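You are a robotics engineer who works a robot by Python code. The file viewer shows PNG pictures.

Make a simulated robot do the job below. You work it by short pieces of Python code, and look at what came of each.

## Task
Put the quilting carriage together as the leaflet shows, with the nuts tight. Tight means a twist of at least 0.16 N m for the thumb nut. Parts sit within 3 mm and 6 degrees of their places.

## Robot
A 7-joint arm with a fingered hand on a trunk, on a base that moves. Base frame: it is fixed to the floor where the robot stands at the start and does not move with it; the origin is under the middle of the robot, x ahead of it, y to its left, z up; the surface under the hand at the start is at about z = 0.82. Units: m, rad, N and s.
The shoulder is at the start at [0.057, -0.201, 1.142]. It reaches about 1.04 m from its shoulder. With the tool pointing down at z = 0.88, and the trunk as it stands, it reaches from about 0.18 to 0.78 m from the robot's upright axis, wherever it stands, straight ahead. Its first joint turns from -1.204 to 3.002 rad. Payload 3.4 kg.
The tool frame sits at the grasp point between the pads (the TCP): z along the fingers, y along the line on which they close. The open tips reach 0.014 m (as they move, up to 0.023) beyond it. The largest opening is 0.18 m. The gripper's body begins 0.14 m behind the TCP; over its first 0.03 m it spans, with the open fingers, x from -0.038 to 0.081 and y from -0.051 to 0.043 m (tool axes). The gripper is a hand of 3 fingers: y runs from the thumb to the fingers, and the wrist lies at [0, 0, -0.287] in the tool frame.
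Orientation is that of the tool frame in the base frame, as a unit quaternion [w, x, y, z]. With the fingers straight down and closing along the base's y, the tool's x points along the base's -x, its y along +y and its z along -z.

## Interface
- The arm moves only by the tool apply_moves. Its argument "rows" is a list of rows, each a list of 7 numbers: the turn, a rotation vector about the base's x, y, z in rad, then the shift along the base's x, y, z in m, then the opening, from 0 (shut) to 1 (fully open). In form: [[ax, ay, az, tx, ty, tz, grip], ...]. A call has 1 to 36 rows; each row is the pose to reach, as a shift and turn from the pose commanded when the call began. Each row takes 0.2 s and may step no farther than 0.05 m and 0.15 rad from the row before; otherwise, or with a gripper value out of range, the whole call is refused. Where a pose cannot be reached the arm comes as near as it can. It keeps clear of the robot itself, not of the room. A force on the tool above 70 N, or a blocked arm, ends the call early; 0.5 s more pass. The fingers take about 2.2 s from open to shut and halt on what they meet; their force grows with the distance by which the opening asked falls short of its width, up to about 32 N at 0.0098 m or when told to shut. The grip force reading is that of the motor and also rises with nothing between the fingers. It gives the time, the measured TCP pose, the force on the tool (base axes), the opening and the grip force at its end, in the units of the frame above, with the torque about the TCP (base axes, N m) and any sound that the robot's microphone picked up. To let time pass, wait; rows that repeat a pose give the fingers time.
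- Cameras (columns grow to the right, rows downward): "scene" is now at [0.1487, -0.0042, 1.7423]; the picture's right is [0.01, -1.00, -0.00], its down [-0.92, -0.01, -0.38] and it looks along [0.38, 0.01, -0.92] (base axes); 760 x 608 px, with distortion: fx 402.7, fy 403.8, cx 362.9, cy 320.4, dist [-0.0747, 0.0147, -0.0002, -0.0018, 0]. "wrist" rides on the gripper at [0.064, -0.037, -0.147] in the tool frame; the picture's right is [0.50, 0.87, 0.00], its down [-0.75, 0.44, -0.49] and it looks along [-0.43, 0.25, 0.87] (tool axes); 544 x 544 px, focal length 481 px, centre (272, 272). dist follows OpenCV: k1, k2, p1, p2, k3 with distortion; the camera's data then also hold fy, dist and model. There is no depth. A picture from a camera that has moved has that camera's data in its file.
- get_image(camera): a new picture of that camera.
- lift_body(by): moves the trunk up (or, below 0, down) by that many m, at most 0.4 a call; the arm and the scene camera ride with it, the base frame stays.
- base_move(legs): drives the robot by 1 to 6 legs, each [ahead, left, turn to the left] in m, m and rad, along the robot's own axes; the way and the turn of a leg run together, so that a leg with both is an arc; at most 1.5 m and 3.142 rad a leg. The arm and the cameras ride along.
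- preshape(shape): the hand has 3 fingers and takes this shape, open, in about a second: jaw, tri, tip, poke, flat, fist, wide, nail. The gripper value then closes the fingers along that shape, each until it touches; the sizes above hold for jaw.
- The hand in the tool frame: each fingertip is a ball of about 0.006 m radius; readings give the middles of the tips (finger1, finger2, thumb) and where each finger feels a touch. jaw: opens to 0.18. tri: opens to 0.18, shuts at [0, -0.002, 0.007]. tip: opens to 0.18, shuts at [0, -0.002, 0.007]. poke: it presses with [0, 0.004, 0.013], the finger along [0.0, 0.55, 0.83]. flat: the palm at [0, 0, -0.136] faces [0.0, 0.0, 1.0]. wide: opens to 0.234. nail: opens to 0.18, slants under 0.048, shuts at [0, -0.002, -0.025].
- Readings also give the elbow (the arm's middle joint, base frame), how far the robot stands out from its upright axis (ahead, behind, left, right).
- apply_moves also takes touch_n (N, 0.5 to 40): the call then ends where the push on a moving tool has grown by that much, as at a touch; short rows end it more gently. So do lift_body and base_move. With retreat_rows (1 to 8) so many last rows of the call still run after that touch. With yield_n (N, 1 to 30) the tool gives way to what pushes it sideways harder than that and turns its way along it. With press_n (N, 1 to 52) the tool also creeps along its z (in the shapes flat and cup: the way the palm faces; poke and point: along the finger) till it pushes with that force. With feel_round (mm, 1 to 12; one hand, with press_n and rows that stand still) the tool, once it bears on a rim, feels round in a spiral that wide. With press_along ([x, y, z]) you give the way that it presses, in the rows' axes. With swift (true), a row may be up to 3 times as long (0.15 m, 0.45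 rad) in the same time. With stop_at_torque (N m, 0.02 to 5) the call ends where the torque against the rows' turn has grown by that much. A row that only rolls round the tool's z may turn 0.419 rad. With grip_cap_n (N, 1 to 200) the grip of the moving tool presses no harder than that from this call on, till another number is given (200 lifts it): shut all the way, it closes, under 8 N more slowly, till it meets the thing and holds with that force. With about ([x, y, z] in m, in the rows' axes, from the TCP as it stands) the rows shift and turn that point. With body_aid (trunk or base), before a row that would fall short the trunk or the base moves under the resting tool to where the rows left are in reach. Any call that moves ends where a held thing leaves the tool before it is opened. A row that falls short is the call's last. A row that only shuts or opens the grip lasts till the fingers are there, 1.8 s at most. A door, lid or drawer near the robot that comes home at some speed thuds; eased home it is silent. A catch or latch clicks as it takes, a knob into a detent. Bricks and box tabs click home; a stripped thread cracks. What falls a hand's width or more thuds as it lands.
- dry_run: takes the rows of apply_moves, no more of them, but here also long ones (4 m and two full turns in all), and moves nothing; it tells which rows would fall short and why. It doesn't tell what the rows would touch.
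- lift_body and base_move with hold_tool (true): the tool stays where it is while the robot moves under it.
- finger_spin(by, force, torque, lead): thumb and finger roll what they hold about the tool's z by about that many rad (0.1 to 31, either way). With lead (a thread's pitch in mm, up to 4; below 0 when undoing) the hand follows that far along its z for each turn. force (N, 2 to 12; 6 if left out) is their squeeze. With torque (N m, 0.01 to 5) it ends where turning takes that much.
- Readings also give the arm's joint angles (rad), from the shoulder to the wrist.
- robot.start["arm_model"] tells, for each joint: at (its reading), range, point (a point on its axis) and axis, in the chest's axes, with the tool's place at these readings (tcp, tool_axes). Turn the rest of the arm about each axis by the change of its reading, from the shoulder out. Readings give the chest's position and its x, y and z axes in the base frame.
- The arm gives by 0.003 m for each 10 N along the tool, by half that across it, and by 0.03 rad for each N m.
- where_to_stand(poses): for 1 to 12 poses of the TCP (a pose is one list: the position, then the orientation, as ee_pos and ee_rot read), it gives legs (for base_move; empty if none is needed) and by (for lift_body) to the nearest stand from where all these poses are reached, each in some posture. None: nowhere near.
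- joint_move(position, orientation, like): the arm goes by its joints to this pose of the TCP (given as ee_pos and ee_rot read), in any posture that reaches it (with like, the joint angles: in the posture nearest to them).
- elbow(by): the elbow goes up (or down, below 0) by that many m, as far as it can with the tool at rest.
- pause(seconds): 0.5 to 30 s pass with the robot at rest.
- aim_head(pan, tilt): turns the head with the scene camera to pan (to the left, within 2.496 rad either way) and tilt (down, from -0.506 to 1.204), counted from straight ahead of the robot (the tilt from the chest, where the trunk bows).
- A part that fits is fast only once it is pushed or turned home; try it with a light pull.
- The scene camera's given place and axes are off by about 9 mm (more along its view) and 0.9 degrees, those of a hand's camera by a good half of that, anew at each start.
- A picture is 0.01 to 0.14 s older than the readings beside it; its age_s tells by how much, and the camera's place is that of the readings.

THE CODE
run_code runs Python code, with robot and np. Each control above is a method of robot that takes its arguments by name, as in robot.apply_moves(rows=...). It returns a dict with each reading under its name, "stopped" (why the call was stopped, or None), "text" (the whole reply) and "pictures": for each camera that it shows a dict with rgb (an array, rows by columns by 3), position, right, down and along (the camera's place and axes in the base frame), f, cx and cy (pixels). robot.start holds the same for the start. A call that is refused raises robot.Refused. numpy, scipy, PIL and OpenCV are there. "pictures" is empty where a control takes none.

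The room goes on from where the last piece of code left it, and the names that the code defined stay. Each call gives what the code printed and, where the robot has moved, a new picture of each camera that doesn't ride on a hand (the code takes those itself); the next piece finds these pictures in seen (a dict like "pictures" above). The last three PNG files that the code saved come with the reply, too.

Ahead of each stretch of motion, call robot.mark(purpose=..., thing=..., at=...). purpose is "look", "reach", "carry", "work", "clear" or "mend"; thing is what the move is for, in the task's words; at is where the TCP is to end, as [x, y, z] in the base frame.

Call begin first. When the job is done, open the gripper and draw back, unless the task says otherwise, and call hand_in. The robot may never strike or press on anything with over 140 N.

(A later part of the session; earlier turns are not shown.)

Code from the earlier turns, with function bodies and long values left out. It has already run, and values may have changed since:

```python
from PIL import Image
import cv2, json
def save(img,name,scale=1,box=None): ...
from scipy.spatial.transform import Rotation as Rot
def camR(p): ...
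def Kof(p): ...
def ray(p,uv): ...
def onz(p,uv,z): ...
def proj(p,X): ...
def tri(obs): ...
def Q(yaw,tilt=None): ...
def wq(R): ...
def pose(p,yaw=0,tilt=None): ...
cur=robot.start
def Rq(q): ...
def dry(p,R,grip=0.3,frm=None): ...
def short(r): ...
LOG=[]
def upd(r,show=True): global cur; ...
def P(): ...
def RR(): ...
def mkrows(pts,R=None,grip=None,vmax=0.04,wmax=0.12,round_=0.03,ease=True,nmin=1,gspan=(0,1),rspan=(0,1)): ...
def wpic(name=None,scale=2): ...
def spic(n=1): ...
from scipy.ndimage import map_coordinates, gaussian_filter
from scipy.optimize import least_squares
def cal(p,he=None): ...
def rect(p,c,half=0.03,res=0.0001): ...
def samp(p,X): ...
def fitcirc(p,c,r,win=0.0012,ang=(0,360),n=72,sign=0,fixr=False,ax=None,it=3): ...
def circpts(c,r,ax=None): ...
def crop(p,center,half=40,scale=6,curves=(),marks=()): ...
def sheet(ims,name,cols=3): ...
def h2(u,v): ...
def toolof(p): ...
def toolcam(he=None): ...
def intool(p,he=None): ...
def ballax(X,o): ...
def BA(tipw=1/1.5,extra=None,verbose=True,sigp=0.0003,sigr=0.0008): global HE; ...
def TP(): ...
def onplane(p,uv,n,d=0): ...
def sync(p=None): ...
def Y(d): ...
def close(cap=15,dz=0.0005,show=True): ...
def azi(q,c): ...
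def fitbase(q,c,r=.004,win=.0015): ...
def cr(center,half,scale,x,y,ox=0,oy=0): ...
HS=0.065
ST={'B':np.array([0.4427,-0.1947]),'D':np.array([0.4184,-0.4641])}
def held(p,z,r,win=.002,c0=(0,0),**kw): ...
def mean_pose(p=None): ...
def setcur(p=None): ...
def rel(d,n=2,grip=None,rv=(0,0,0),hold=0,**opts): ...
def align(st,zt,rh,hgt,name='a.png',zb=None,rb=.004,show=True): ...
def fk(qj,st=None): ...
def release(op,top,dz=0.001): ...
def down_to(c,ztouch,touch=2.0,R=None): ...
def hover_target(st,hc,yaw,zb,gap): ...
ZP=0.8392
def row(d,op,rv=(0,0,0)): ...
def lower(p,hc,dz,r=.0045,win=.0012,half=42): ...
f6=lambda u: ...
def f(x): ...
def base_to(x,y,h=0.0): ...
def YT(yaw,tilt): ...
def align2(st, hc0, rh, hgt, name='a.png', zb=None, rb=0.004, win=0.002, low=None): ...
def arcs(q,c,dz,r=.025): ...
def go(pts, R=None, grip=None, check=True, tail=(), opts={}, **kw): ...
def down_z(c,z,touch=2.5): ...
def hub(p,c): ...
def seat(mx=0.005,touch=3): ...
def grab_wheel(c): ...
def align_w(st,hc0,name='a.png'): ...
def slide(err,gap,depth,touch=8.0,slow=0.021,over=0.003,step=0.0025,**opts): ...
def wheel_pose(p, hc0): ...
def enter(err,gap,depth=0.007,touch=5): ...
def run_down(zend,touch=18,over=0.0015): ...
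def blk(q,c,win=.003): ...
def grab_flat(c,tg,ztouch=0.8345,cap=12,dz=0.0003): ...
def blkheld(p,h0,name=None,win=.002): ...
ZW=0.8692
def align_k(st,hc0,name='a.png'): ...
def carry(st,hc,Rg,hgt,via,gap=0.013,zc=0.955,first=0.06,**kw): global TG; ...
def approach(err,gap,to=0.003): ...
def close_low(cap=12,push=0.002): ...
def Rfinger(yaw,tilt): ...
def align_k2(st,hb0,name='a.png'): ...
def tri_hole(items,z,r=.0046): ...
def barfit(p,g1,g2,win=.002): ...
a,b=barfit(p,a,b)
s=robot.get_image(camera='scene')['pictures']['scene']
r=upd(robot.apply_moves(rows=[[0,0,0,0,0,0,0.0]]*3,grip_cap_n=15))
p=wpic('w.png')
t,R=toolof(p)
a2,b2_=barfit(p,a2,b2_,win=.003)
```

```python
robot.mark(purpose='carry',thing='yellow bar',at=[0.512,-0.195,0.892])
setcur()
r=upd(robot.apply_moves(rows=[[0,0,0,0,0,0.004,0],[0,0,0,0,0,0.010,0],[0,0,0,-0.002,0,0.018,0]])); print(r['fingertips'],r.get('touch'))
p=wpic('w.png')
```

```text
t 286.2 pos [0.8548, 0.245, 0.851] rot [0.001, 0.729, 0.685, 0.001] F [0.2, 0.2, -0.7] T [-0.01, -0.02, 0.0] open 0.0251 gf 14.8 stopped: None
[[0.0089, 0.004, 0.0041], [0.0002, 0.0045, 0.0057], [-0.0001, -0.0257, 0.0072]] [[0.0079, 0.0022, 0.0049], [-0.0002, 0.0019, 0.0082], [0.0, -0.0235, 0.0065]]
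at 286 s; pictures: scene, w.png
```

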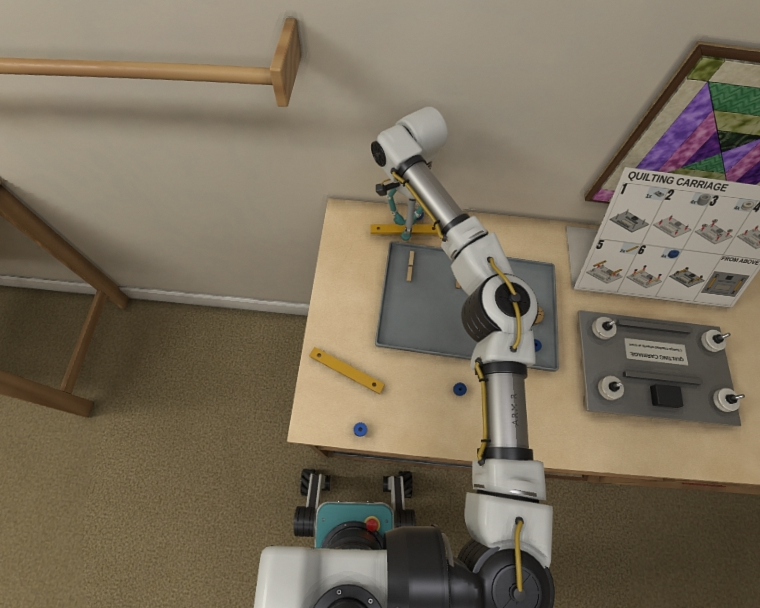

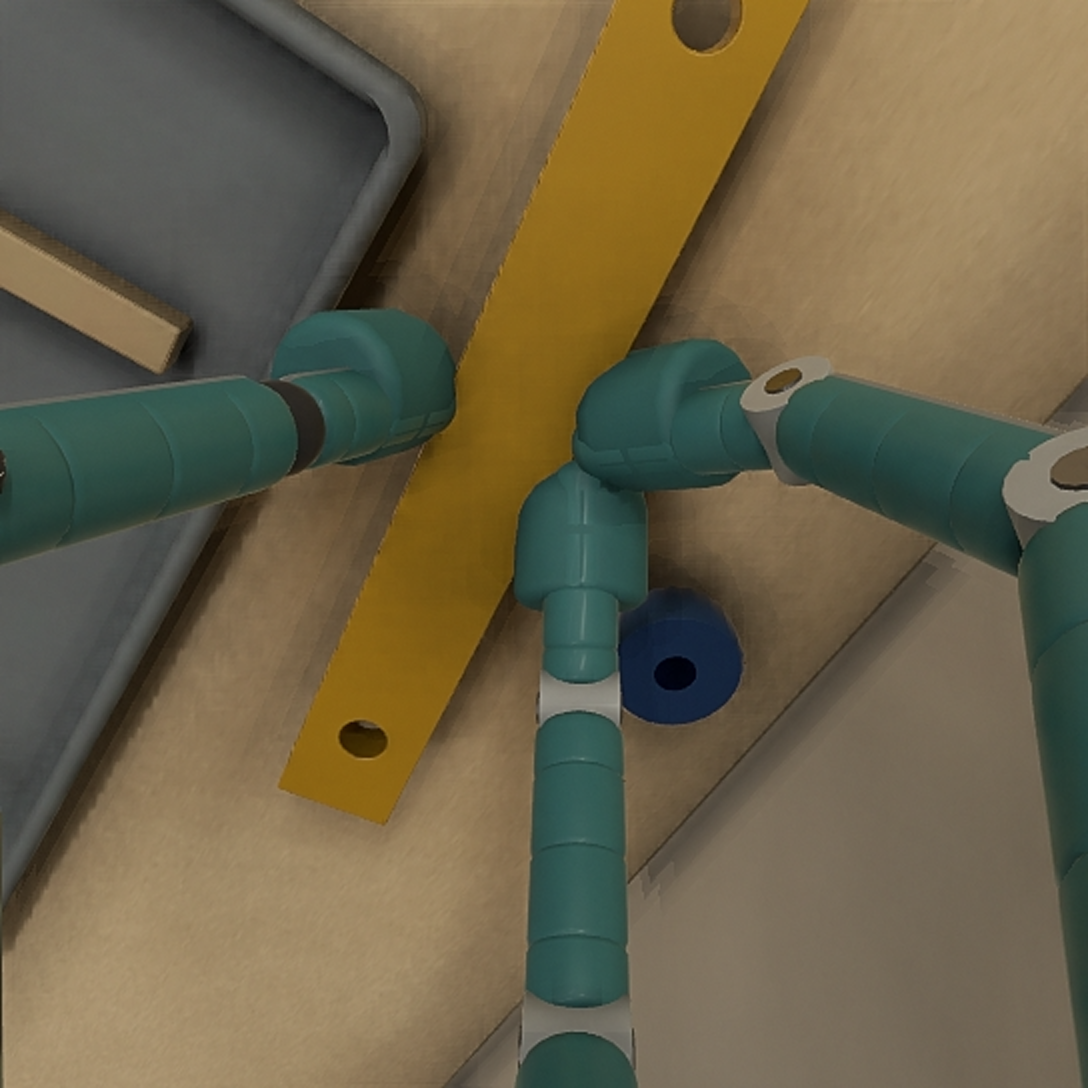

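```python
def yel(v): return (v[...,0]-v[...,2])/(v.sum(-1)+1e-6)
def barmodel(dims):
    W,L,H,rh,S=dims; P_=[];N_=[];K_=[]
    for x in np.linspace(-L/2+.004,L/2-.004,70):
        P_.append([x,W/2,0]);N_.append([0,1,0]);K_.append(0)
        P_.append([x,-W/2,H]);N_.append([0,-1,0]);K_.append(1)
    for y in np.linspace(-W/2+.002,W/2-.002,14): P_.append([-L/2,y,0]);N_.append([-1,0,0]);K_.append(2)
    for s,k in ((1,3),(-1,4)):
        for a_ in np.linspace(0,2*np.pi,40,endpoint=False):
            P_.append([s*S/2+rh*np.cos(a_),rh*np.sin(a_),0]);N_.append([-np.cos(a_),-np.sin(a_),0]);K_.append(k)
    return np.array(P_),np.array(N_),np.array(K_)
DIM=[.024,.18,.009,.0048,.14]
def barpose(p,x0,dims=None,free=None,win=.003,name=None,freedims=False,prior=None):
    # x: centre of top face (tool frame) + rotvec in tool frame ; z of bar frame points down
    q=cal(p); t,R=toolof(p); x=np.array(x0,float); dims=np.array(DIM if dims is None else dims)
    W_=lambda x,Pm:t+(x[:3]+Rot.from_rotvec(x[3:6]).apply(Pm))@R.T
    for it in range(5):
        Pm,Nm,K=barmodel(dims); ds=np.linspace(-win-.001,win+.001,81)
        X=W_(x,(Pm[:,None]+Nm[:,None]*ds[None,:,None]).reshape(-1,3)).reshape(len(Pm),-1,3)
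        v=samp(q,X); uvs=proj(q,X.reshape(-1,3)).reshape(len(Pm),-1,2)
        step=np.linalg.norm(uvs[:,1]-uvs[:,0],axis=1)
        vs=gaussian_filter(v,(0,1.5,0))
        s_out=vs[...,0]-1.6*vs[...,2]; s_hole=vs[...,0]+vs[...,1]
        sig=np.where((K>=3)[:,None],s_hole,s_out)
        g=-np.gradient(sig,axis=1)*(np.abs(ds)<=win); j=g.argmax(1); gm=g.max(1)/step
        uv=uvs[np.arange(len(Pm)),j]
        teal=((v[...,1]>v[...,0]+8)).any(1); ins=(uvs.min((1,2))>1)&(uvs.max((1,2))<542)
        ok=(~teal)&ins&(gm>6)
        tn=np.cross(Nm,[0,0,1.]); tv=proj(q,W_(x,Pm+tn*.0005))-proj(q,W_(x,Pm)); nn=np.c_[-tv[:,1],tv[:,0]]; nn/=np.linalg.norm(nn,axis=1)[:,None]
        def f(z):
            d=np.r_[z[6:10],dims[4]] if freedims else dims
            e=((proj(q,W_(z[:6],barmodel(d)[0]))-uv)*nn).sum(1)[ok]
            ex=[] if prior is None else list(prior(z))
            if freedims: ex.append((z[8]-.009)*3e3)
            return np.r_[e,ex]
        z0=np.r_[x,dims[:4]] if freedims else x
        s=least_squares(f,z0,loss='cauchy',f_scale=0.5,x_scale=np.r_[[1e-3]*3,[1e-2]*3,[1e-3]*4][:len(z0)])
        x=s.x[:6]; 
        if freedims: dims=np.r_[s.x[6:10],dims[4]]
        win=max(win*.6,.0008)
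    cov=np.linalg.inv(s.jac.T@s.jac)*0.3**2
    Rb_=Rot.from_rotvec(x[3:6]); ha=x[:3]+Rb_.apply([dims[4]/2,0,0]); hb=x[:3]+Rb_.apply([-dims[4]/2,0,0])
    print('bar c',x[:3]*1e3,'rot deg',np.degrees(x[3:6]),'sd',np.sqrt(np.diag(cov))[:6]*np.r_[[1e3]*3,[57.3]*3],'res',round(np.median(np.abs(s.fun)),2),'n',[int((ok&(K==k)).sum()) for k in range(5)],'holes',ha*1e3,hb*1e3, dims*1e3 if freedims else '')
    if name:
        im=cv2.resize(q['rgb'],None,fx=2,fy=2,interpolation=cv2.INTER_CUBIC)
        for u_ in proj(q,W_(x,barmodel(dims)[0]))[ok]: cv2.circle(im,(int(u_[0]*2+1),int(u_[1]*2+1)),1,(255,0,0),-1)
        Image.fromarray(im).save(name)
    return (x,dims) if freedims else x
for k in (-5,-4,-3):
    pp=LOG[k]; print(pp['t'])
    try:
        t,R=toolof(pp)
        x,d=barpose(pp,[-.002,-.007,.005,0,0,0],freedims=True,prior=lambda z:(R@Rot.from_rotvec(z[3:6]).apply([0,0,1]))[:2]*1e3,name='a.png' if k==-4 else None); print(t+R@x[:3])
    except Exception as e: print(e)
xb=barpose(LOG[-1],[.002,-.0095,.0035,0,0,-.06],name='b.png')
```

```text
280.3
bar c [-2.8532 -6.6208  3.6119] rot deg [-1.7373 -0.0214 -0.4699] sd [0.0214 0.0249 0.0536 0.2688 0.0231 0.0142] res 0.25 n [61, 64, 14, 40, 40] holes [67.1444 -7.1944  3.6468] [-72.8509  -6.0472   3.577 ] [ 22.8767 179.8441   8.9605   4.7493 140.    ]
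[0.8506 0.2425 0.8307]
280.3
bar c [-2.8459 -6.6311  3.7076] rot deg [ 0.0373 -0.1238 -0.441 ] sd [0.0202 0.0227 0.0516 0.0172 0.0176 0.0127] res 0.18 n [61, 64, 14, 40, 40] holes [67.1518 -7.1699  3.8587] [-72.8437  -6.0922   3.5565] [ 24.1213 179.7484   0.942    4.7625 140.    ]
[0.8506 0.2425 0.8306]
282.6
bar c [-1.0621 -8.4478  4.5191] rot deg [-0.9848  0.2663 -0.2373] sd [0.0219 0.0242 0.0554 0.2648 0.0233 0.0127] res 0.18 n [51, 58, 14, 40, 40] holes [68.9366 -8.7405  4.1962] [-71.0607  -8.1552   4.842 ] [ 22.8087 179.7984   8.9626   4.7511 140.    ]
[0.8501 0.2444 0.8312]
bar c [  0.6947 -11.0349   2.4622] rot deg [-3.2093 -0.331  -5.2937] sd [0.0302 0.0377 0.1649 0.2273 0.1311 0.0196] res 0.21 n [45, 54, 14, 22, 40] holes [ 70.395  -17.4785   3.0468] [-69.0057  -4.5914   1.8776]
at 286 s; pictures: a.png, b.png
```

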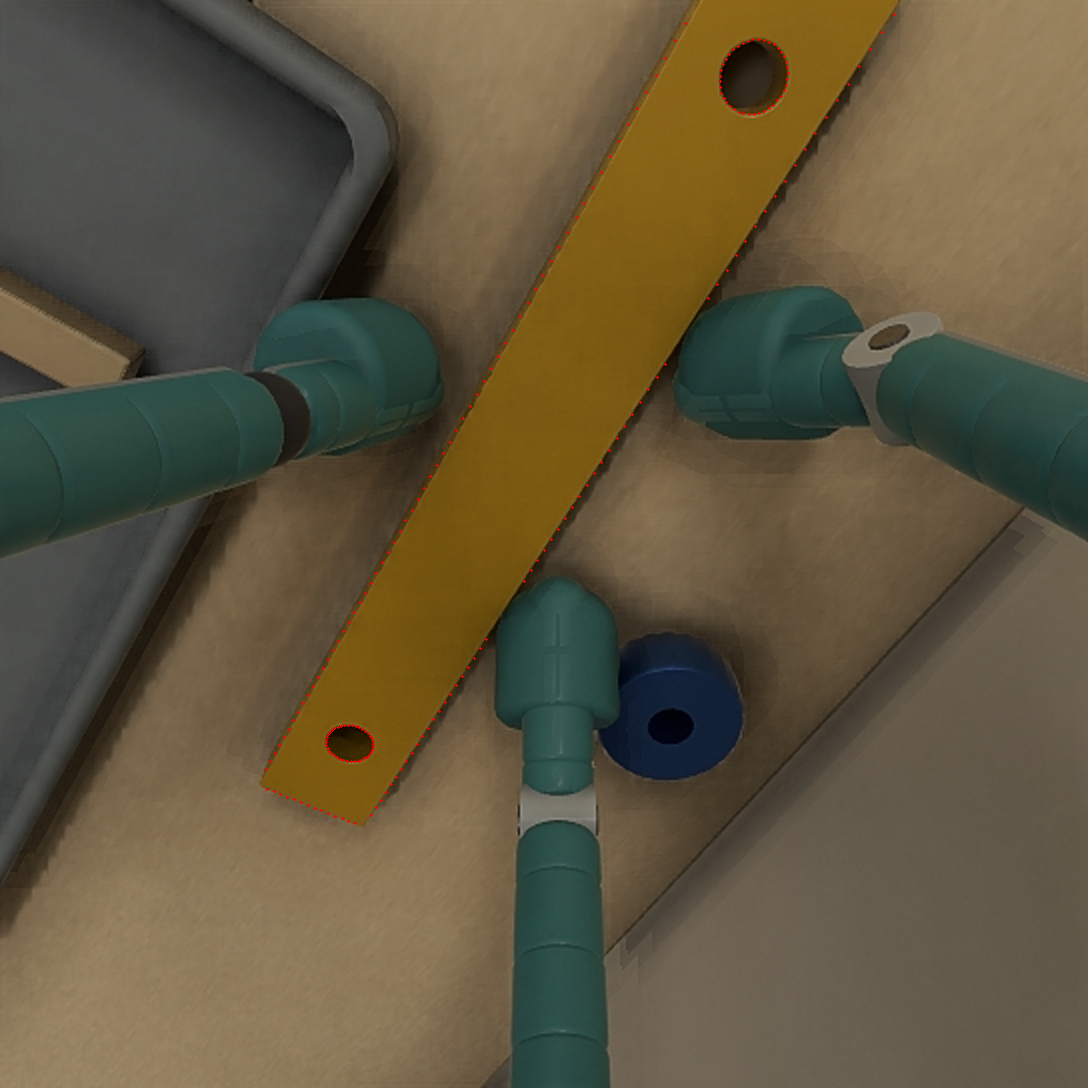

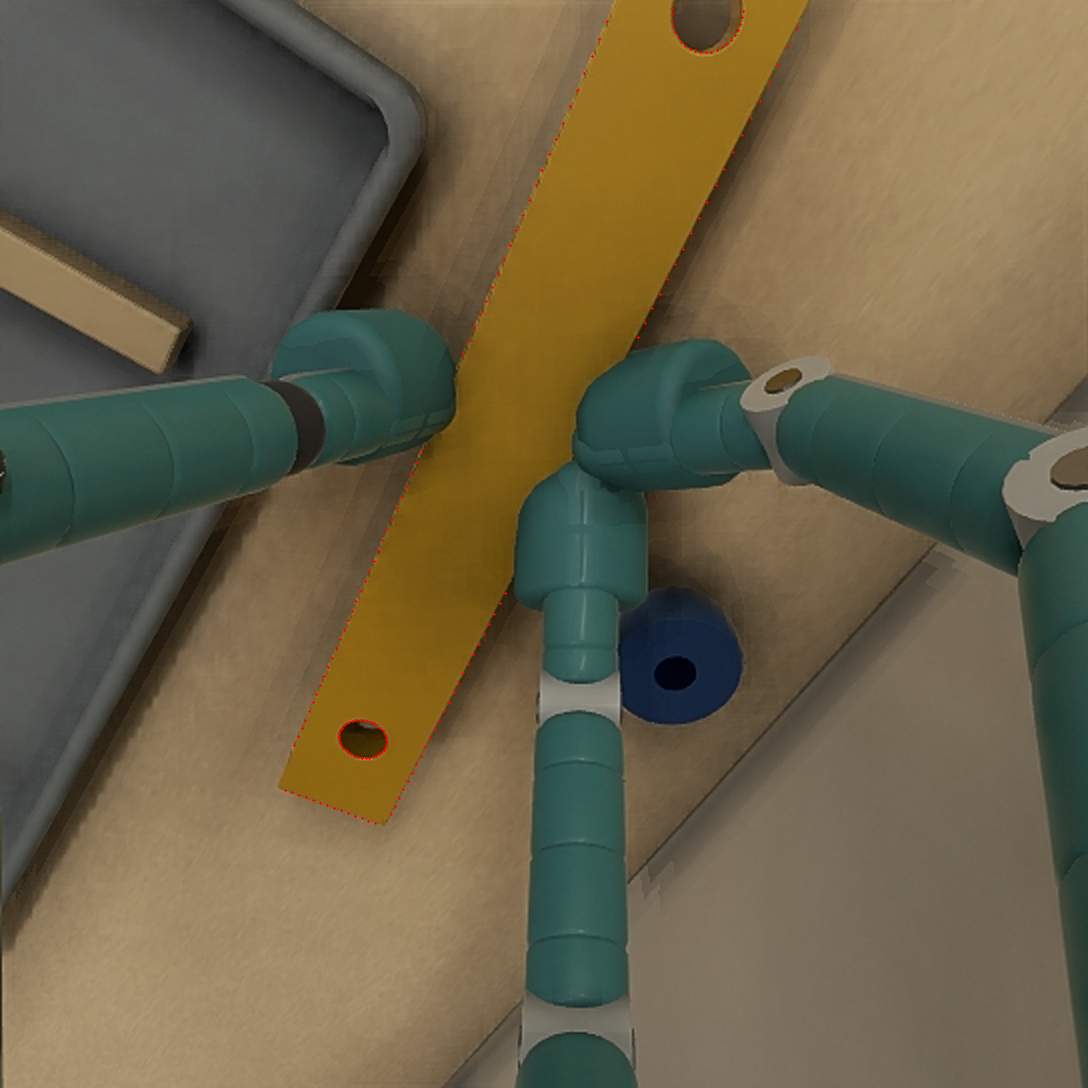

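```python
def barholes(p,x,H=.009):
    t,R=toolof(p); Rb_=R@Rot.from_rotvec(x[3:6]).as_matrix(); c=t+R@x[:3]
    return [c+Rb_@[s*.07,0,0] for s in (1,-1)],[c+Rb_@[s*.07,0,H] for s in (1,-1)],Rb_
ims=[]
pa=[wpic() for i in range(4)]; pm=dict(pa[-1]); pm['rgb']=np.clip(np.mean([z['rgb'].astype(float) for z in pa],0)+.5,0,255).astype(np.uint8)
xt=np.r_[np.array([-2.8459,-6.6311,3.7076])*1e-3,np.radians([0,-.1,-.44])]
for pp,x in ((LOG[-8],xt),(pm,xb)):
    q=cal(pp); q['rgb']=np.clip(q['rgb'].astype(float)*1.7,0,255).astype(np.uint8); tp_,bt_,Rb_=barholes(pp,x)
    for k in range(2):
        ims.append(crop(q,proj(q,tp_[k]),50 if k==0 else 33,6 if k==0 else 9,[circpts(bt_[k],.00475,Rb_)]))
sheet(ims,'a.png',2)
```

```text
at 286 s; pictures: a.png
```

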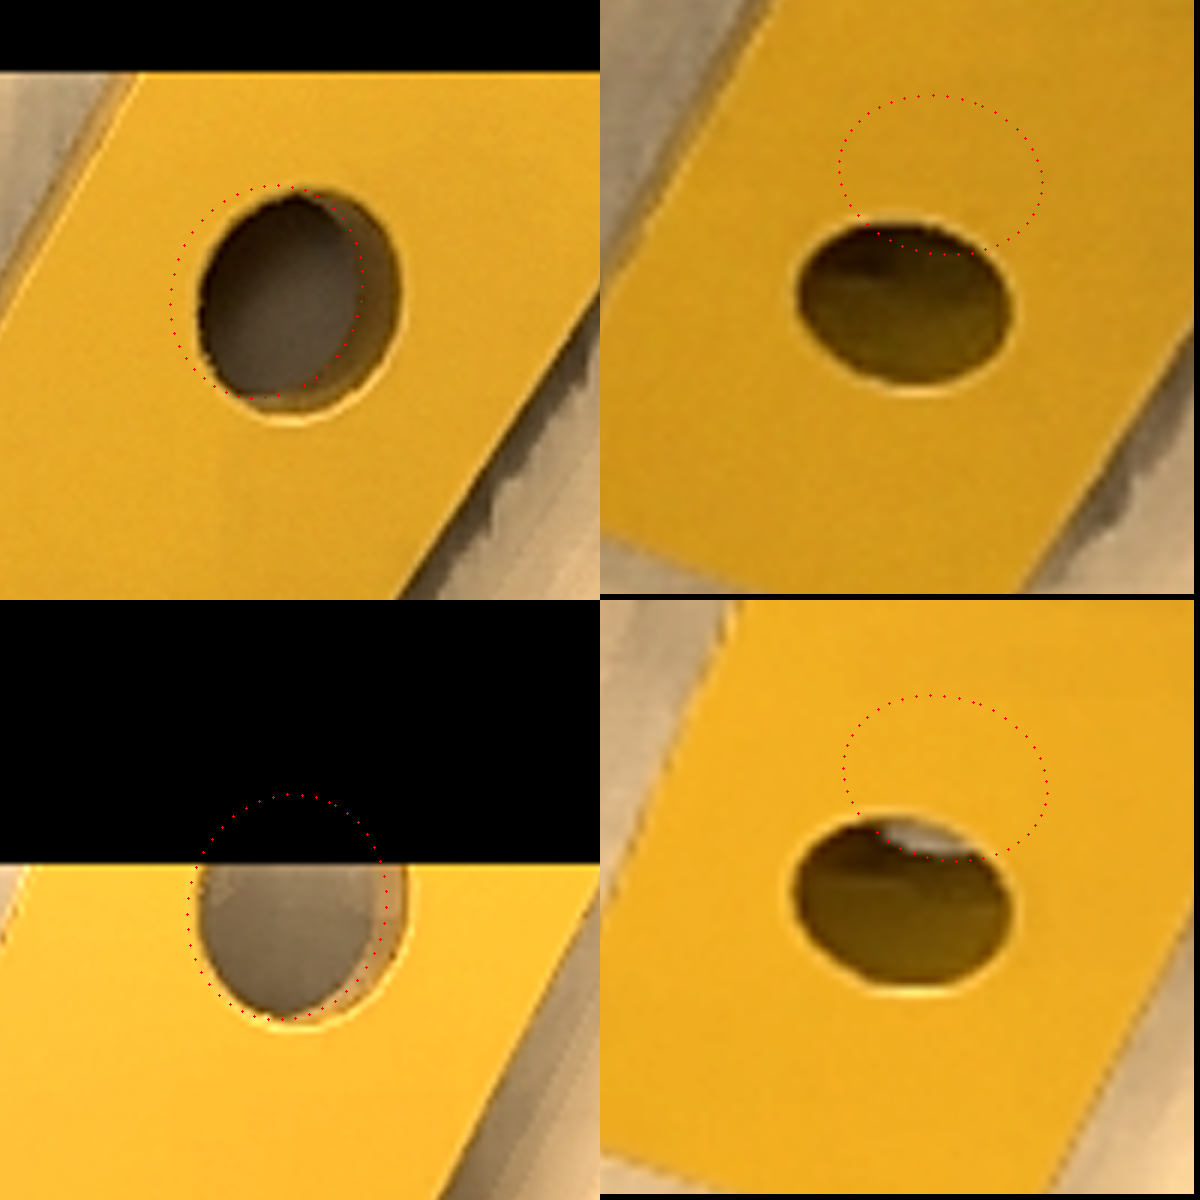

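```python
DIM=[.0232,.1798,.009,.00475,.14]
xb=barpose(pm,xb,prior=lambda z:[(z[3]-np.radians(-.8))*3e3,(z[4])*300])
def bartarget(x,sa,sb,gap):
    d=ST[sa]-ST[sb]; az=np.degrees(np.arctan2(d[1],d[0])); psi=(az-180+np.degrees(x[5])+180)%360-180
    Rg=Y(psi); c=np.r_[(ST[sa]+ST[sb])/2,ZP+HS+gap+.009]
    return c-Rg.apply(x[:3]),Rg,psi
TG,Rg,psi=bartarget(xb,'B','A',0.013); print(TG,psi)
setcur(); p0=P()
pts=[p0+[-0.01,0,0.045],(0.76,0.17,0.94),(0.56,-0.12,0.952),np.r_[TG[:2],0.950],TG]
r=go(pts,Rg,round_=0.04,vmax=0.045,tail=(0.005,0.003),rspan=(0.15,0.88))
print(r['fingertips'],r.get('touch'))
p=wpic('w.png')
```

```text
bar c [  0.6118 -11.0551   1.7696] rot deg [-0.7998  0.0644 -5.3153] sd [0.0309 0.0196 0.13   0.0057 0.09   0.0193] res 0.33 n [45, 54, 14, 22, 40] holes [ 70.3108 -17.5399   1.7363] [-69.0871  -4.5702   1.8028] 
[ 0.5149 -0.1903  0.928 ] -10.56908487716018
t 291.5 pos [0.5123, -0.1904, 0.9276] rot [0.001, 0.092, 0.996, 0.001] F [0.1, -0.4, 0.0] T [0.04, 0.01, -0.02] open 0.0257 gf 14.3 stopped: None
   off target mm [-2.6292 -0.0553 -0.3696]
[[0.0098, 0.0047, 0.0036], [0.0002, 0.0045, 0.0057], [-0.0001, -0.0257, 0.0072]] [[0.0076, 0.0019, 0.0043], [-0.0003, 0.0017, 0.007], [0.0008, -0.0229, 0.0065]]
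at 292 s; pictures: scene, w.png
```

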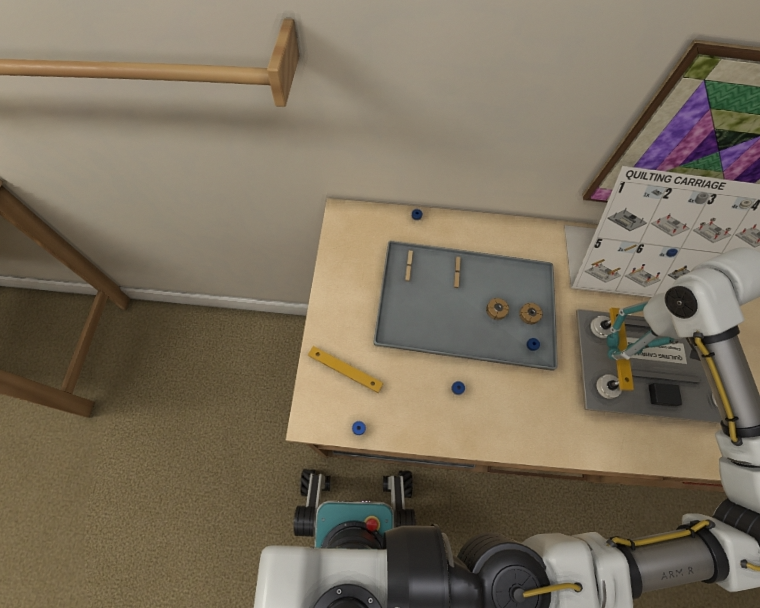

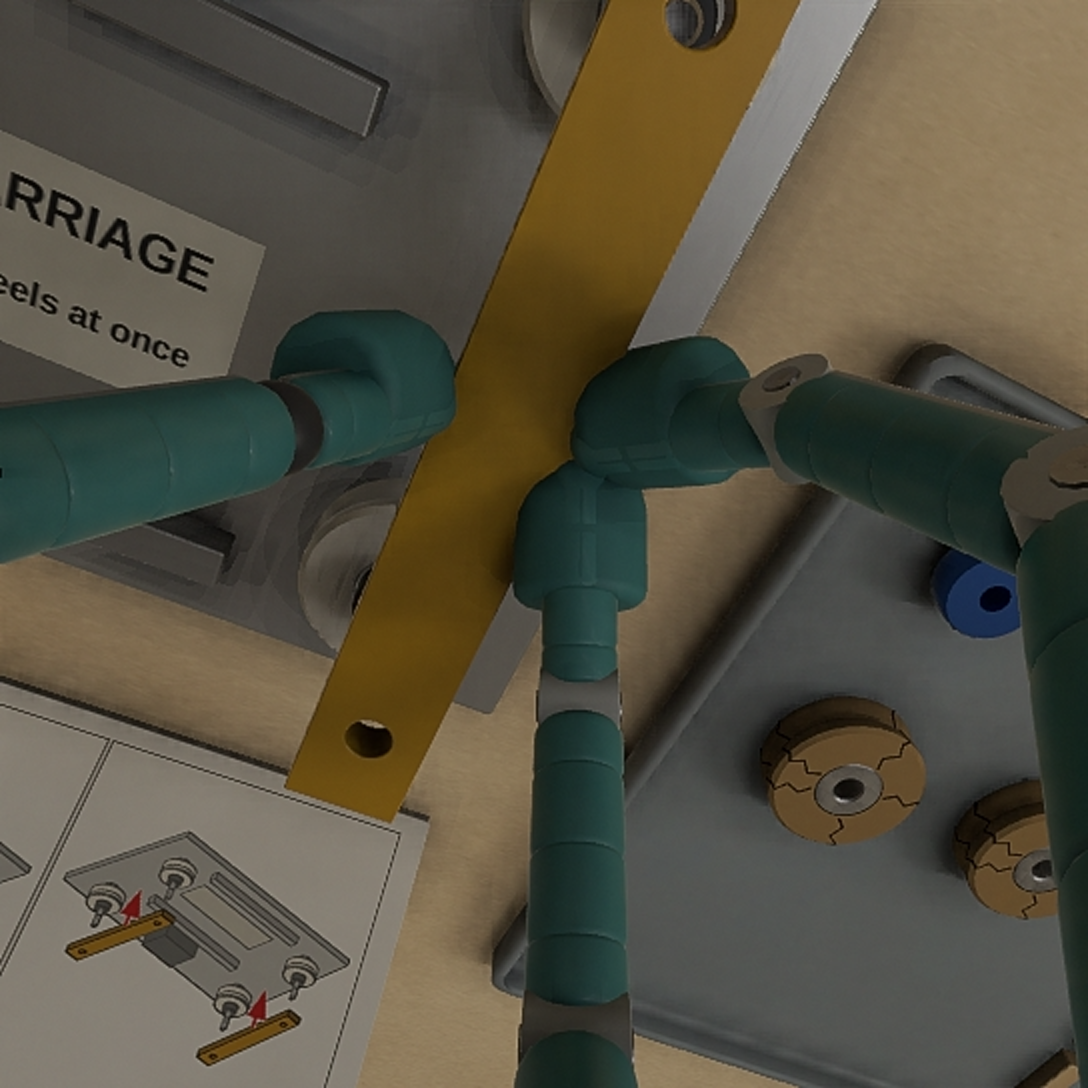

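```python
def wavg(n=4):
    pa=[wpic() for i in range(n)]; pm=dict(pa[-1]); pm['rgb']=np.clip(np.mean([z['rgb'].astype(float) for z in pa],0)+.5,0,255).astype(np.uint8); return pm
pm=wavg()
xb=barpose(pm,xb,prior=lambda z:[(z[3]-np.radians(-.8))*3e3,(z[4])*300],name='b.png')
def bright(q,g=1.8): q=dict(q); q['rgb']=np.clip(q['rgb'].astype(float)*g,0,255).astype(np.uint8); return q
q=bright(cal(pm),2.2); tp_,bt_,Rb_=barholes(pm,xb); print(bt_, toolof(pm)[0], pm['tp'])
B3=np.r_[ST['B'],ZP+HS]; A3=np.r_[ST['A'],ZW]; 
sheet([crop(q,proj(q,tp_[0])+[-10,20],40,7,[circpts(B3,.003),circpts(B3-[0,0,.001],.004),circpts(np.r_[ST['B'],.877],.01)]),
       crop(q,proj(q,np.r_[ST['B'],ZW])+[-10,30],70,4,[circpts(np.r_[ST['B'],ZW],.022)]),
       crop(q,proj(q,A3),56,5,[circpts(A3,.022),circpts(A3,.01095),circpts(np.r_[ST['A'],.877],.01)])],'a.png',3)
```

```text
bar c [  0.4987 -11.189    1.0211] rot deg [-0.7994  1.0928 -6.294 ] sd [0.039  0.0211 0.125  0.0058 0.0875 0.0193] res 0.24 n [45, 54, 14, 22, 40] holes [ 70.0641 -18.8716  -0.2577] [-69.0667  -3.5063   2.2998] 
[array([ 0.4406, -0.1947,  0.9193]), array([ 0.5802, -0.2049,  0.9168])] [ 0.513 -0.189  0.928] [ 0.5123 -0.1904  0.9276]
at 292 s; pictures: b.png, a.png
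```

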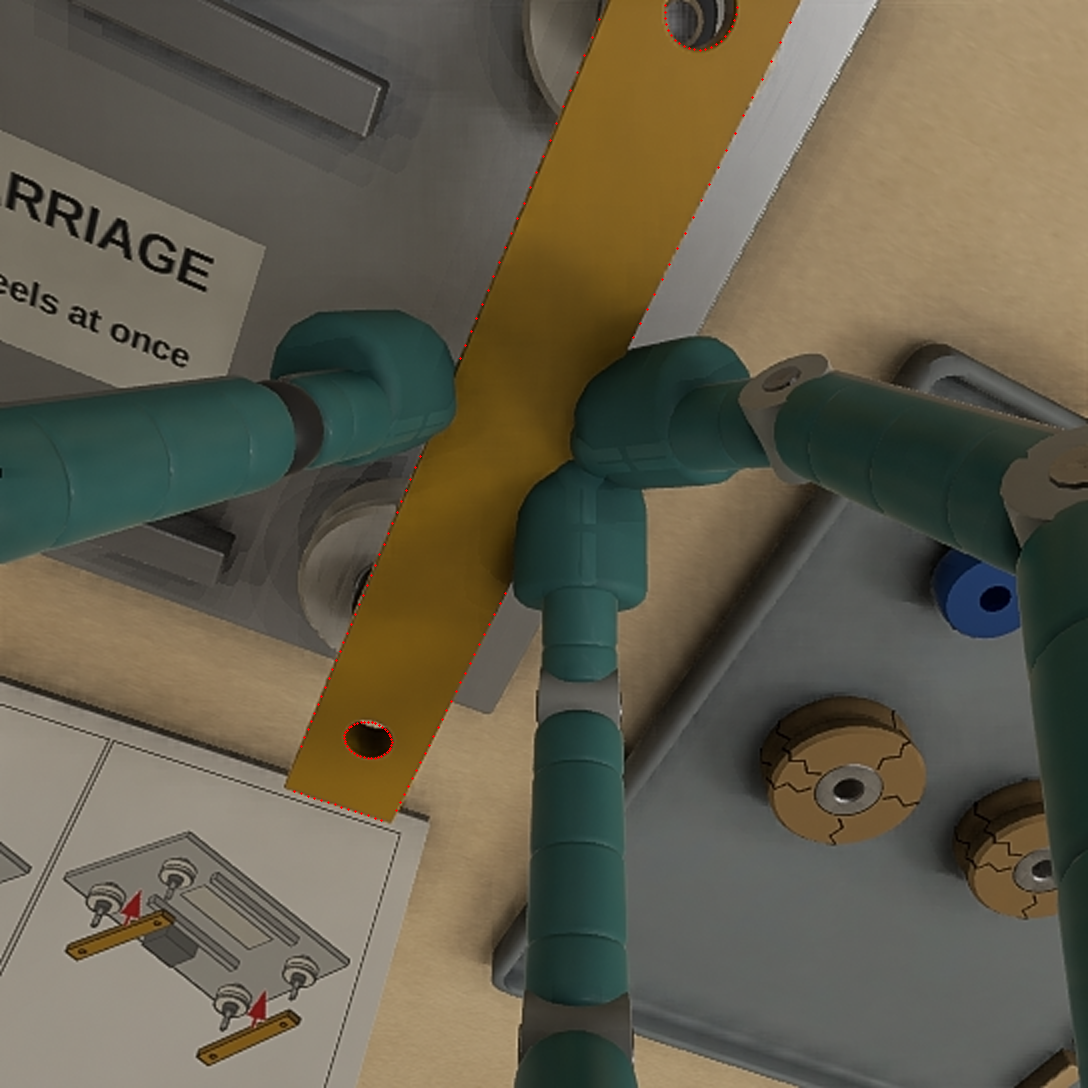

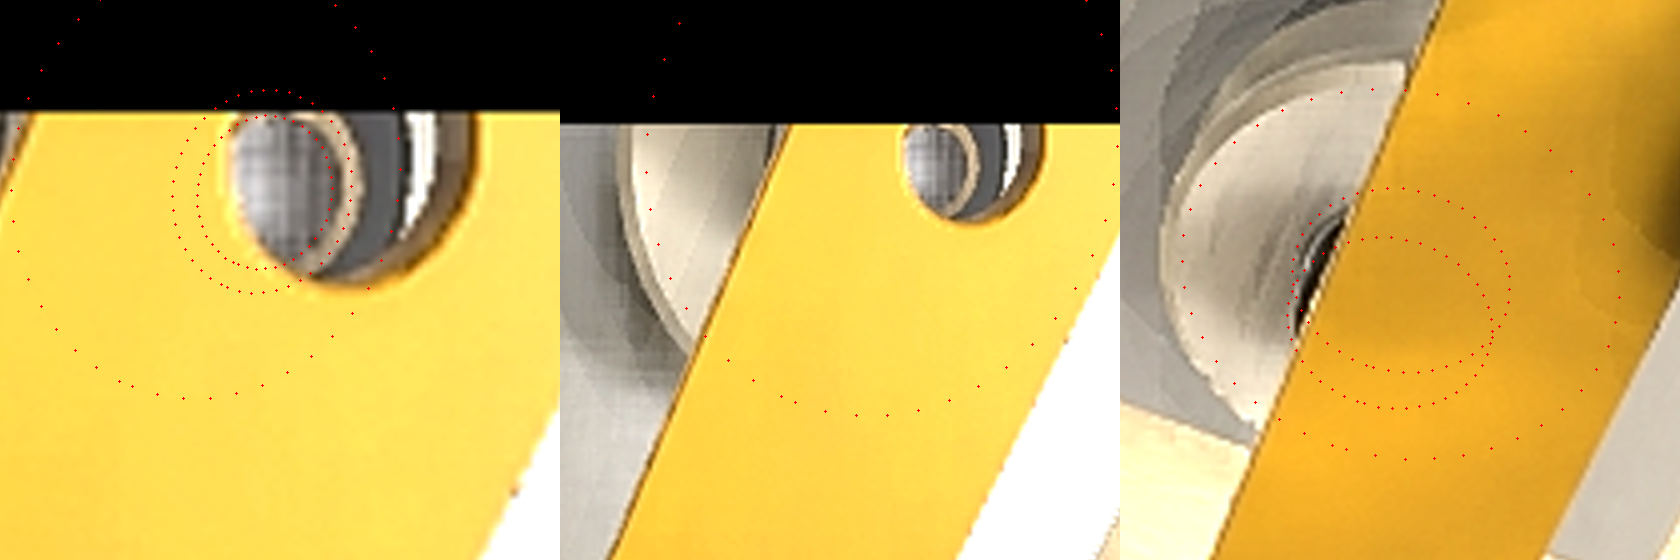

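```python
def arcfit(q,c,r,win=.002,sign=0,fixr=True,ang=(0,360),n=120,it=3,gmin=1.0,mask=None):
    # circle fit that leaves out yellow/teal-covered or off-picture samples
    c=np.array(c,float); a=np.radians(np.linspace(ang[0],ang[1],n,endpoint=False)); u=np.c_[np.cos(a),np.sin(a),0*a]
    px=np.linalg.norm(c-q['position'])/q['f']
    for k in range(it):
        ds=np.arange(-win-2*px,win+2*px,px/4); X=c+u[:,None]*(r+ds)[None,:,None]
        v=samp(q,X); uv=proj(q,X.reshape(-1,3)).reshape(n,-1,2)
        bad=((yel(v)>.26)|(v[...,1]>v[...,0]+10)).any(1)|(uv.min((1,2))<1)|(uv.max((1,2))>542)
        g=np.gradient(gaussian_filter(v,(0,2,0)),axis=1)
        m=np.linalg.norm(g,axis=2) if sign==0 else np.maximum(0,sign*g.sum(2))
        m=m*(np.abs(ds)<=win); j=m.argmax(1); w=m.max(1); ok=(~bad)&(w>gmin)
        pts=(u[:,:2]*(r+ds[j])[:,None])[ok]
        f=lambda x:np.r_[(np.hypot(pts[:,0]-x[0],pts[:,1]-x[1])-(r if fixr else x[2]))/px,x[:2]*30]
        s=least_squares(f,[0,0,r],loss='cauchy',f_scale=0.3,x_scale=1e-3)
        P3=np.c_[pts+c[:2],np.full(len(pts),c[2])]
        c=c+[s.x[0],s.x[1],0]; r=r if fixr else s.x[2]; win=max(win*.6,1.2*px)
    return c,r,round(float(np.median(np.abs(s.fun))),2),int(ok.sum()),P3
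q=cal(pm)
cB=arcfit(q,B3+[.0002,.0003,0],.0031,win=.0005,sign=1); cB2=arcfit(q,B3+[.0002,.0003,-.001],.004,win=.0005,sign=-1)
cA=arcfit(q,A3,.024,win=.0015,sign=-1,fixr=False); cBw=arcfit(q,np.r_[ST['B'],ZW],.024,win=.0015,sign=-1,fixr=False)
for c in (cB,cB2,cA,cBw): print(c[:4])
qq=bright(q,2.2)
sheet([crop(qq,proj(q,tp_[0])+[-10,20],40,7,[np.repeat(cB[4],2,0),np.repeat(cB2[4],2,0)]),
       crop(qq,proj(q,np.r_[ST['B'],ZW])+[-10,30],70,4,[np.repeat(cBw[4],2,0)]),
       crop(qq,proj(q,A3),56,5,[np.repeat(cA[4],2,0)])],'a.png',3)
# earlier pictures that show wheel A with its stud
for k,pp in enumerate(LOG):
    if np.linalg.norm(pp['tp'][:2]-ST['A'])<.05: print(k,pp['t'],pp['tp'])
```

```text
(array([ 0.4425, -0.1944,  0.9042]), 0.0031, 0.07, 31)
(array([ 0.4425, -0.1943,  0.9032]), 0.004, 0.04, 26)
(array([ 0.5817, -0.2069,  0.8692]), np.float64(0.024846071570856946), 0.17, 44)
(array([ 0.4479, -0.1997,  0.8692]), np.float64(0.017465429951147835), 0.26, 28)
25 76.6 [ 0.5778 -0.2072  0.9245]
26 78.7 [ 0.5837 -0.2088  0.9183]
27 78.7 [ 0.5837 -0.2088  0.9183]
28 80.0 [ 0.5818 -0.2065  0.9219]
29 84.6 [ 0.5809 -0.2065  0.8534]
32 96.7 [ 0.5838 -0.2084  0.9259]
33 99.2 [ 0.583  -0.2086  0.9055]
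34 100.4 [ 0.5829 -0.2081  0.9029]
35 102.9 [ 0.5834 -0.2074  0.8681]
81 266.8 [ 0.5782 -0.2082  0.9303]
82 268.0 [ 0.5798 -0.2092  0.9212]
83 271.3 [ 0.579  -0.2117  0.8991]
84 272.8 [ 0.5783 -0.2096  0.8823]
at 292 s; pictures: a.png
```

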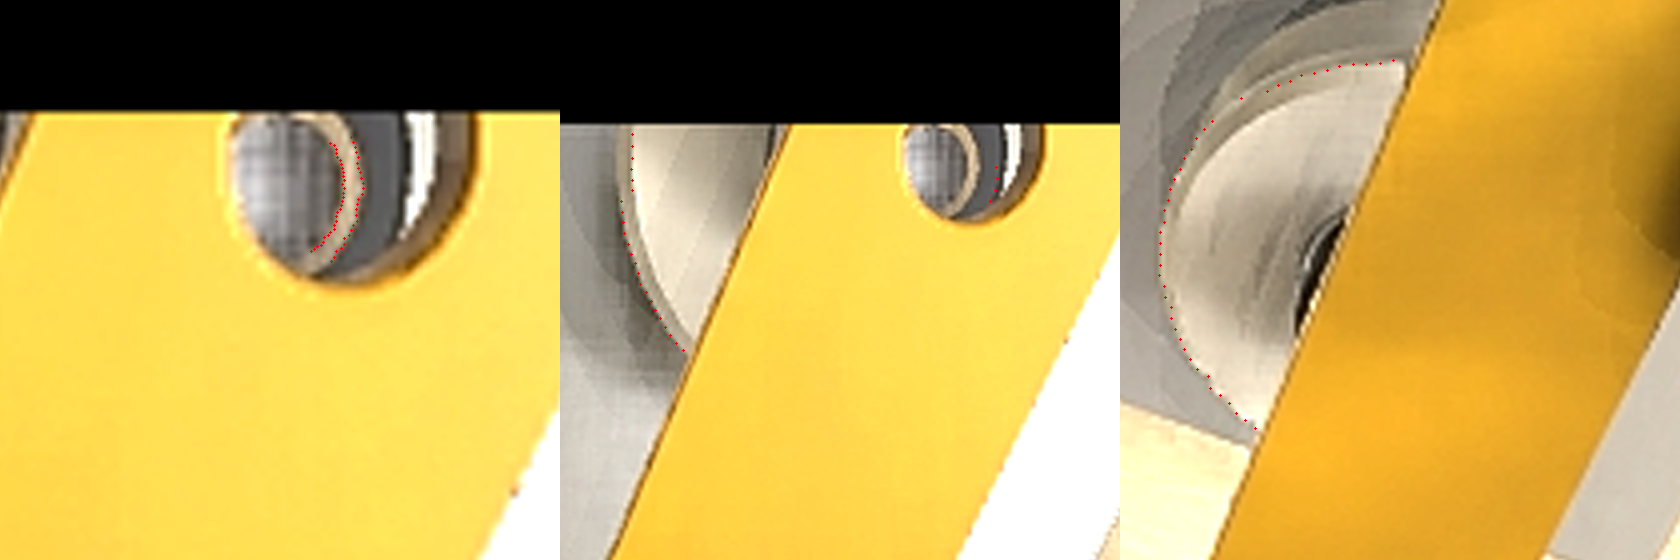

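```python
def barerr(pm,x,sa,sb,name='a.png',pri=None,wb=(0.0,0.0)):
    pri=pri or (lambda z:[(z[3]-x[3])*3e3,(z[4])*300])
    x=barpose(pm,x,prior=pri,win=.002); q=cal(pm); t,R=toolof(pm); dz=(mean_pose(pm)-t)[2]
    tp_,bt_,Rb_=barholes(pm,x); o=(t-mean_pose(pm))[:2]
    S3=np.r_[ST[sa]+o,ZP+HS-dz]; W3=np.r_[ST[sb]+o,ZW-dz]
    c1=arcfit(q,S3,.0031,win=.0012,sign=1); c2=arcfit(q,c1[0]-[0,0,.001],.004,win=.0005,sign=-1); cw=arcfit(q,W3,.02485,win=.0015,sign=-1)
    print('tip',c1[:4],c2[:4],'wheel',cw[:4])
    s1=(c1[0]+c2[0])[:2]/2; s2=cw[0][:2]+wb; s2m=s1+ST[sb]-ST[sa]; s2=(s2+s2m)/2
    e1=s1-bt_[0][:2]; e2=s2-bt_[1][:2]; d=(bt_[1]-bt_[0])[:2]; ang=np.cross(d,e2-e1)/(d@d)
    cen=(bt_[0]+bt_[1])[:2]/2-t[:2]; sh=(e1+e2)/2-ang*np.array([-cen[1],cen[0]])
    gaps=[b_[2]+dz-ZP-HS for b_ in bt_]
    print('e1',e1*1e3,'e2',e2*1e3,'(wheel-map',(cw[0][:2]-s2m)*1e3,') turn deg',np.degrees(ang),'shift',sh*1e3,'gaps',np.array(gaps)*1e3)
    qq=bright(q,2.0)
    sheet([crop(qq,proj(q,tp_[0])+[-5,15],40,7,[np.repeat(c1[4],2,0),np.repeat(c2[4],2,0),circpts(bt_[0],.00475,Rb_)]),crop(qq,proj(q,W3+[0,0,.015]),70,4,[np.repeat(cw[4],2,0),circpts(np.r_[s2,ZP+HS-dz],.004),circpts(bt_[1],.00475,Rb_)])],name,2)
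    return x,sh,ang,gaps
xb,sh,ang,gaps=barerr(pm,xb,'B','A')
off=mean_pose()[:2]-TG[:2]; e=sh+0.6*off; dz=min(gaps)-0.004; print(off,e,dz)
r=upd(robot.apply_moves(rows=[[0,0,float(ang),float(e[0]),float(e[1]),-float(dz*f),0.0] for f in (0.35,0.65,0.87,1.0)],touch_n=4))
pm=wavg(); xb,sh,ang,gaps=barerr(pm,xb,'B','A'); save(pm['rgb'],'w.png',2)
```

```text
bar c [  0.4971 -11.1867   1.0206] rot deg [-0.7987  1.0929 -6.2933] sd [0.0372 0.0215 0.1281 0.0058 0.0896 0.0198] res 0.24 n [45, 53, 14, 22, 40] holes [ 70.0625 -18.8686  -0.2583] [-69.0684  -3.5049   2.2995] 
tip (array([ 0.4425, -0.1944,  0.9044]), 0.0031, 0.06, 31) (array([ 0.4425, -0.1944,  0.9034]), 0.004, 0.1, 26) wheel (array([ 0.5816, -0.2069,  0.8694]), 0.02485, 0.15, 43)
e1 [1.9276 0.2873] e2 [ 1.46   -2.1406] (wheel-map [-0.1277  0.2871] ) turn deg -1.0051281857952823 shift [ 1.8826 -0.9736] gaps [14.8407 12.3545]
[-0.0023  0.0006] [ 0.0005 -0.0006] 0.00835450673059263
t 292.8 pos [0.5154, -0.1905, 0.9211] rot [-0.001, 0.1, 0.995, 0.001] F [-0.6, -0.8, -0.1] T [-0.01, 0.02, -0.01] open 0.0257 gf 15.3 stopped: None
bar c [  0.5032 -11.1792   1.0783] rot deg [-0.7981  1.0661 -6.3075] sd [0.0302 0.0212 0.1244 0.0058 0.0873 0.02  ] res 0.24 n [45, 54, 14, 22, 40] holes [ 70.0673 -18.8781  -0.1678] [-69.061   -3.4803   2.3243] 
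tip (array([ 0.4426, -0.1954,  0.9041]), 0.0031, 0.05, 23) (array([ 0.4421, -0.1956,  0.9031]), 0.004, 0.09, 29) wheel (array([ 0.5822, -0.2068,  0.8691]), 0.02485, 0.28, 49)
e1 [ 0.2056 -0.3225] e2 [0.3463 0.1459] (wheel-map [0.7119 1.571 ] ) turn deg 0.19612473478724224 shift [ 0.2393 -0.0785] gaps [8.0456 5.2928]
at 293 s; pictures: scene, a.png, w.png
```

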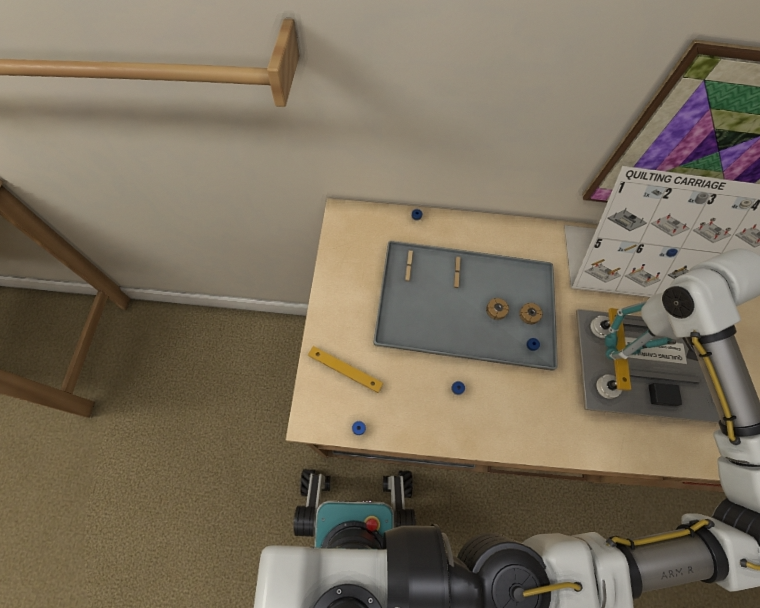

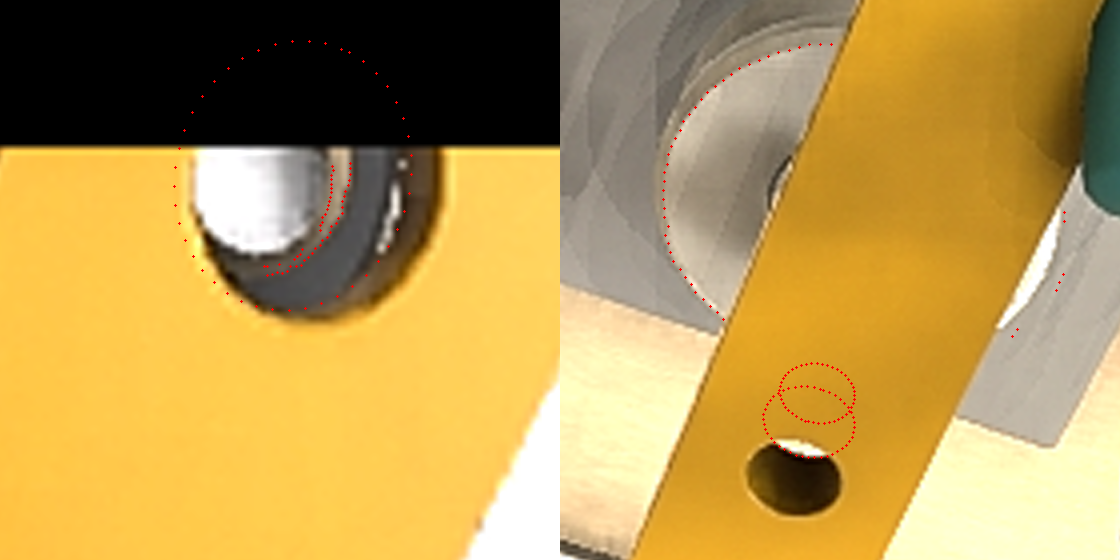

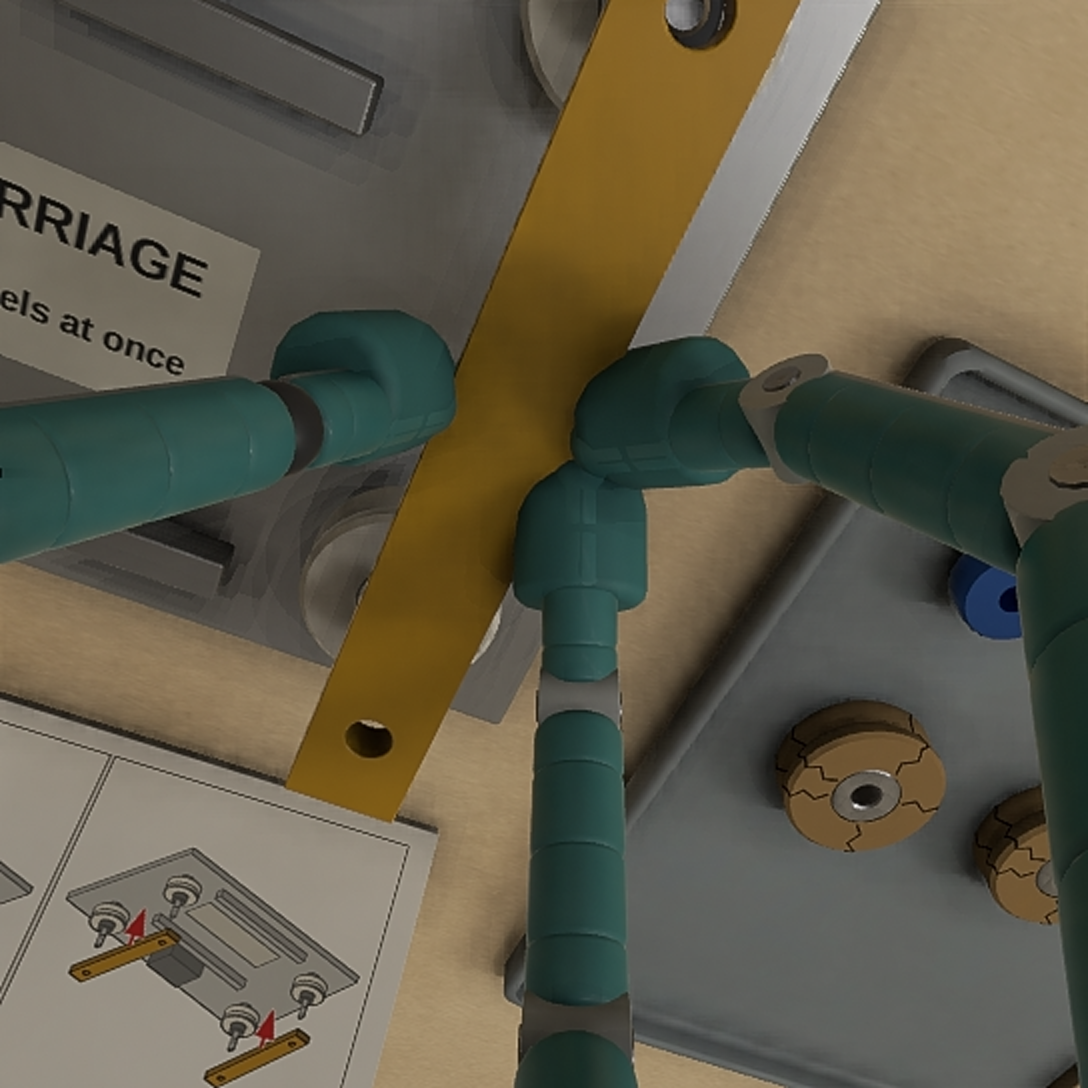

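```python
r=upd(robot.apply_moves(rows=[[0,0,0,0.0002,-0.0001,-z,0.0] for z in (0.0025,0.005,0.007,0.009,0.011,0.013)],touch_n=3.5)); print(r['fingertips'],r.get('touch'))
pm=wavg(2); xb2=barpose(pm,xb,prior=lambda z:[(z[3]-xb[3])*3e3,(z[4])*100],win=.003); save(pm['rgb'],'w.png',2)
print(barholes(pm,xb2)[1])
```

```text
t 294.5 pos [0.5139, -0.1911, 0.9077] rot [-0.001, 0.1, 0.995, 0.001] F [-0.5, 0.8, -1.5] T [0.0, -0.01, 0.03] open 0.0257 gf 15.1 stopped: None
[[0.0098, 0.0047, 0.0036], [0.0002, 0.0045, 0.0057], [-0.0001, -0.0257, 0.0072]] [[0.0074, 0.0009, 0.0052], [0.0, 0.0019, 0.0074], [0.0008, -0.0232, 0.0069]]
bar c [  0.5382 -11.1304   1.3661] rot deg [-0.7971  0.9012 -6.2733] sd [0.0285 0.0215 0.1263 0.0058 0.0911 0.0187] res 0.23 n [45, 54, 14, 22, 40] holes [ 70.1104 -18.7865   0.3207] [-69.034   -3.4743   2.4116] 
[array([ 0.4424, -0.1949,  0.8987]), array([ 0.5818, -0.2076,  0.8966])]
at 295 s; pictures: scene, w.png
```

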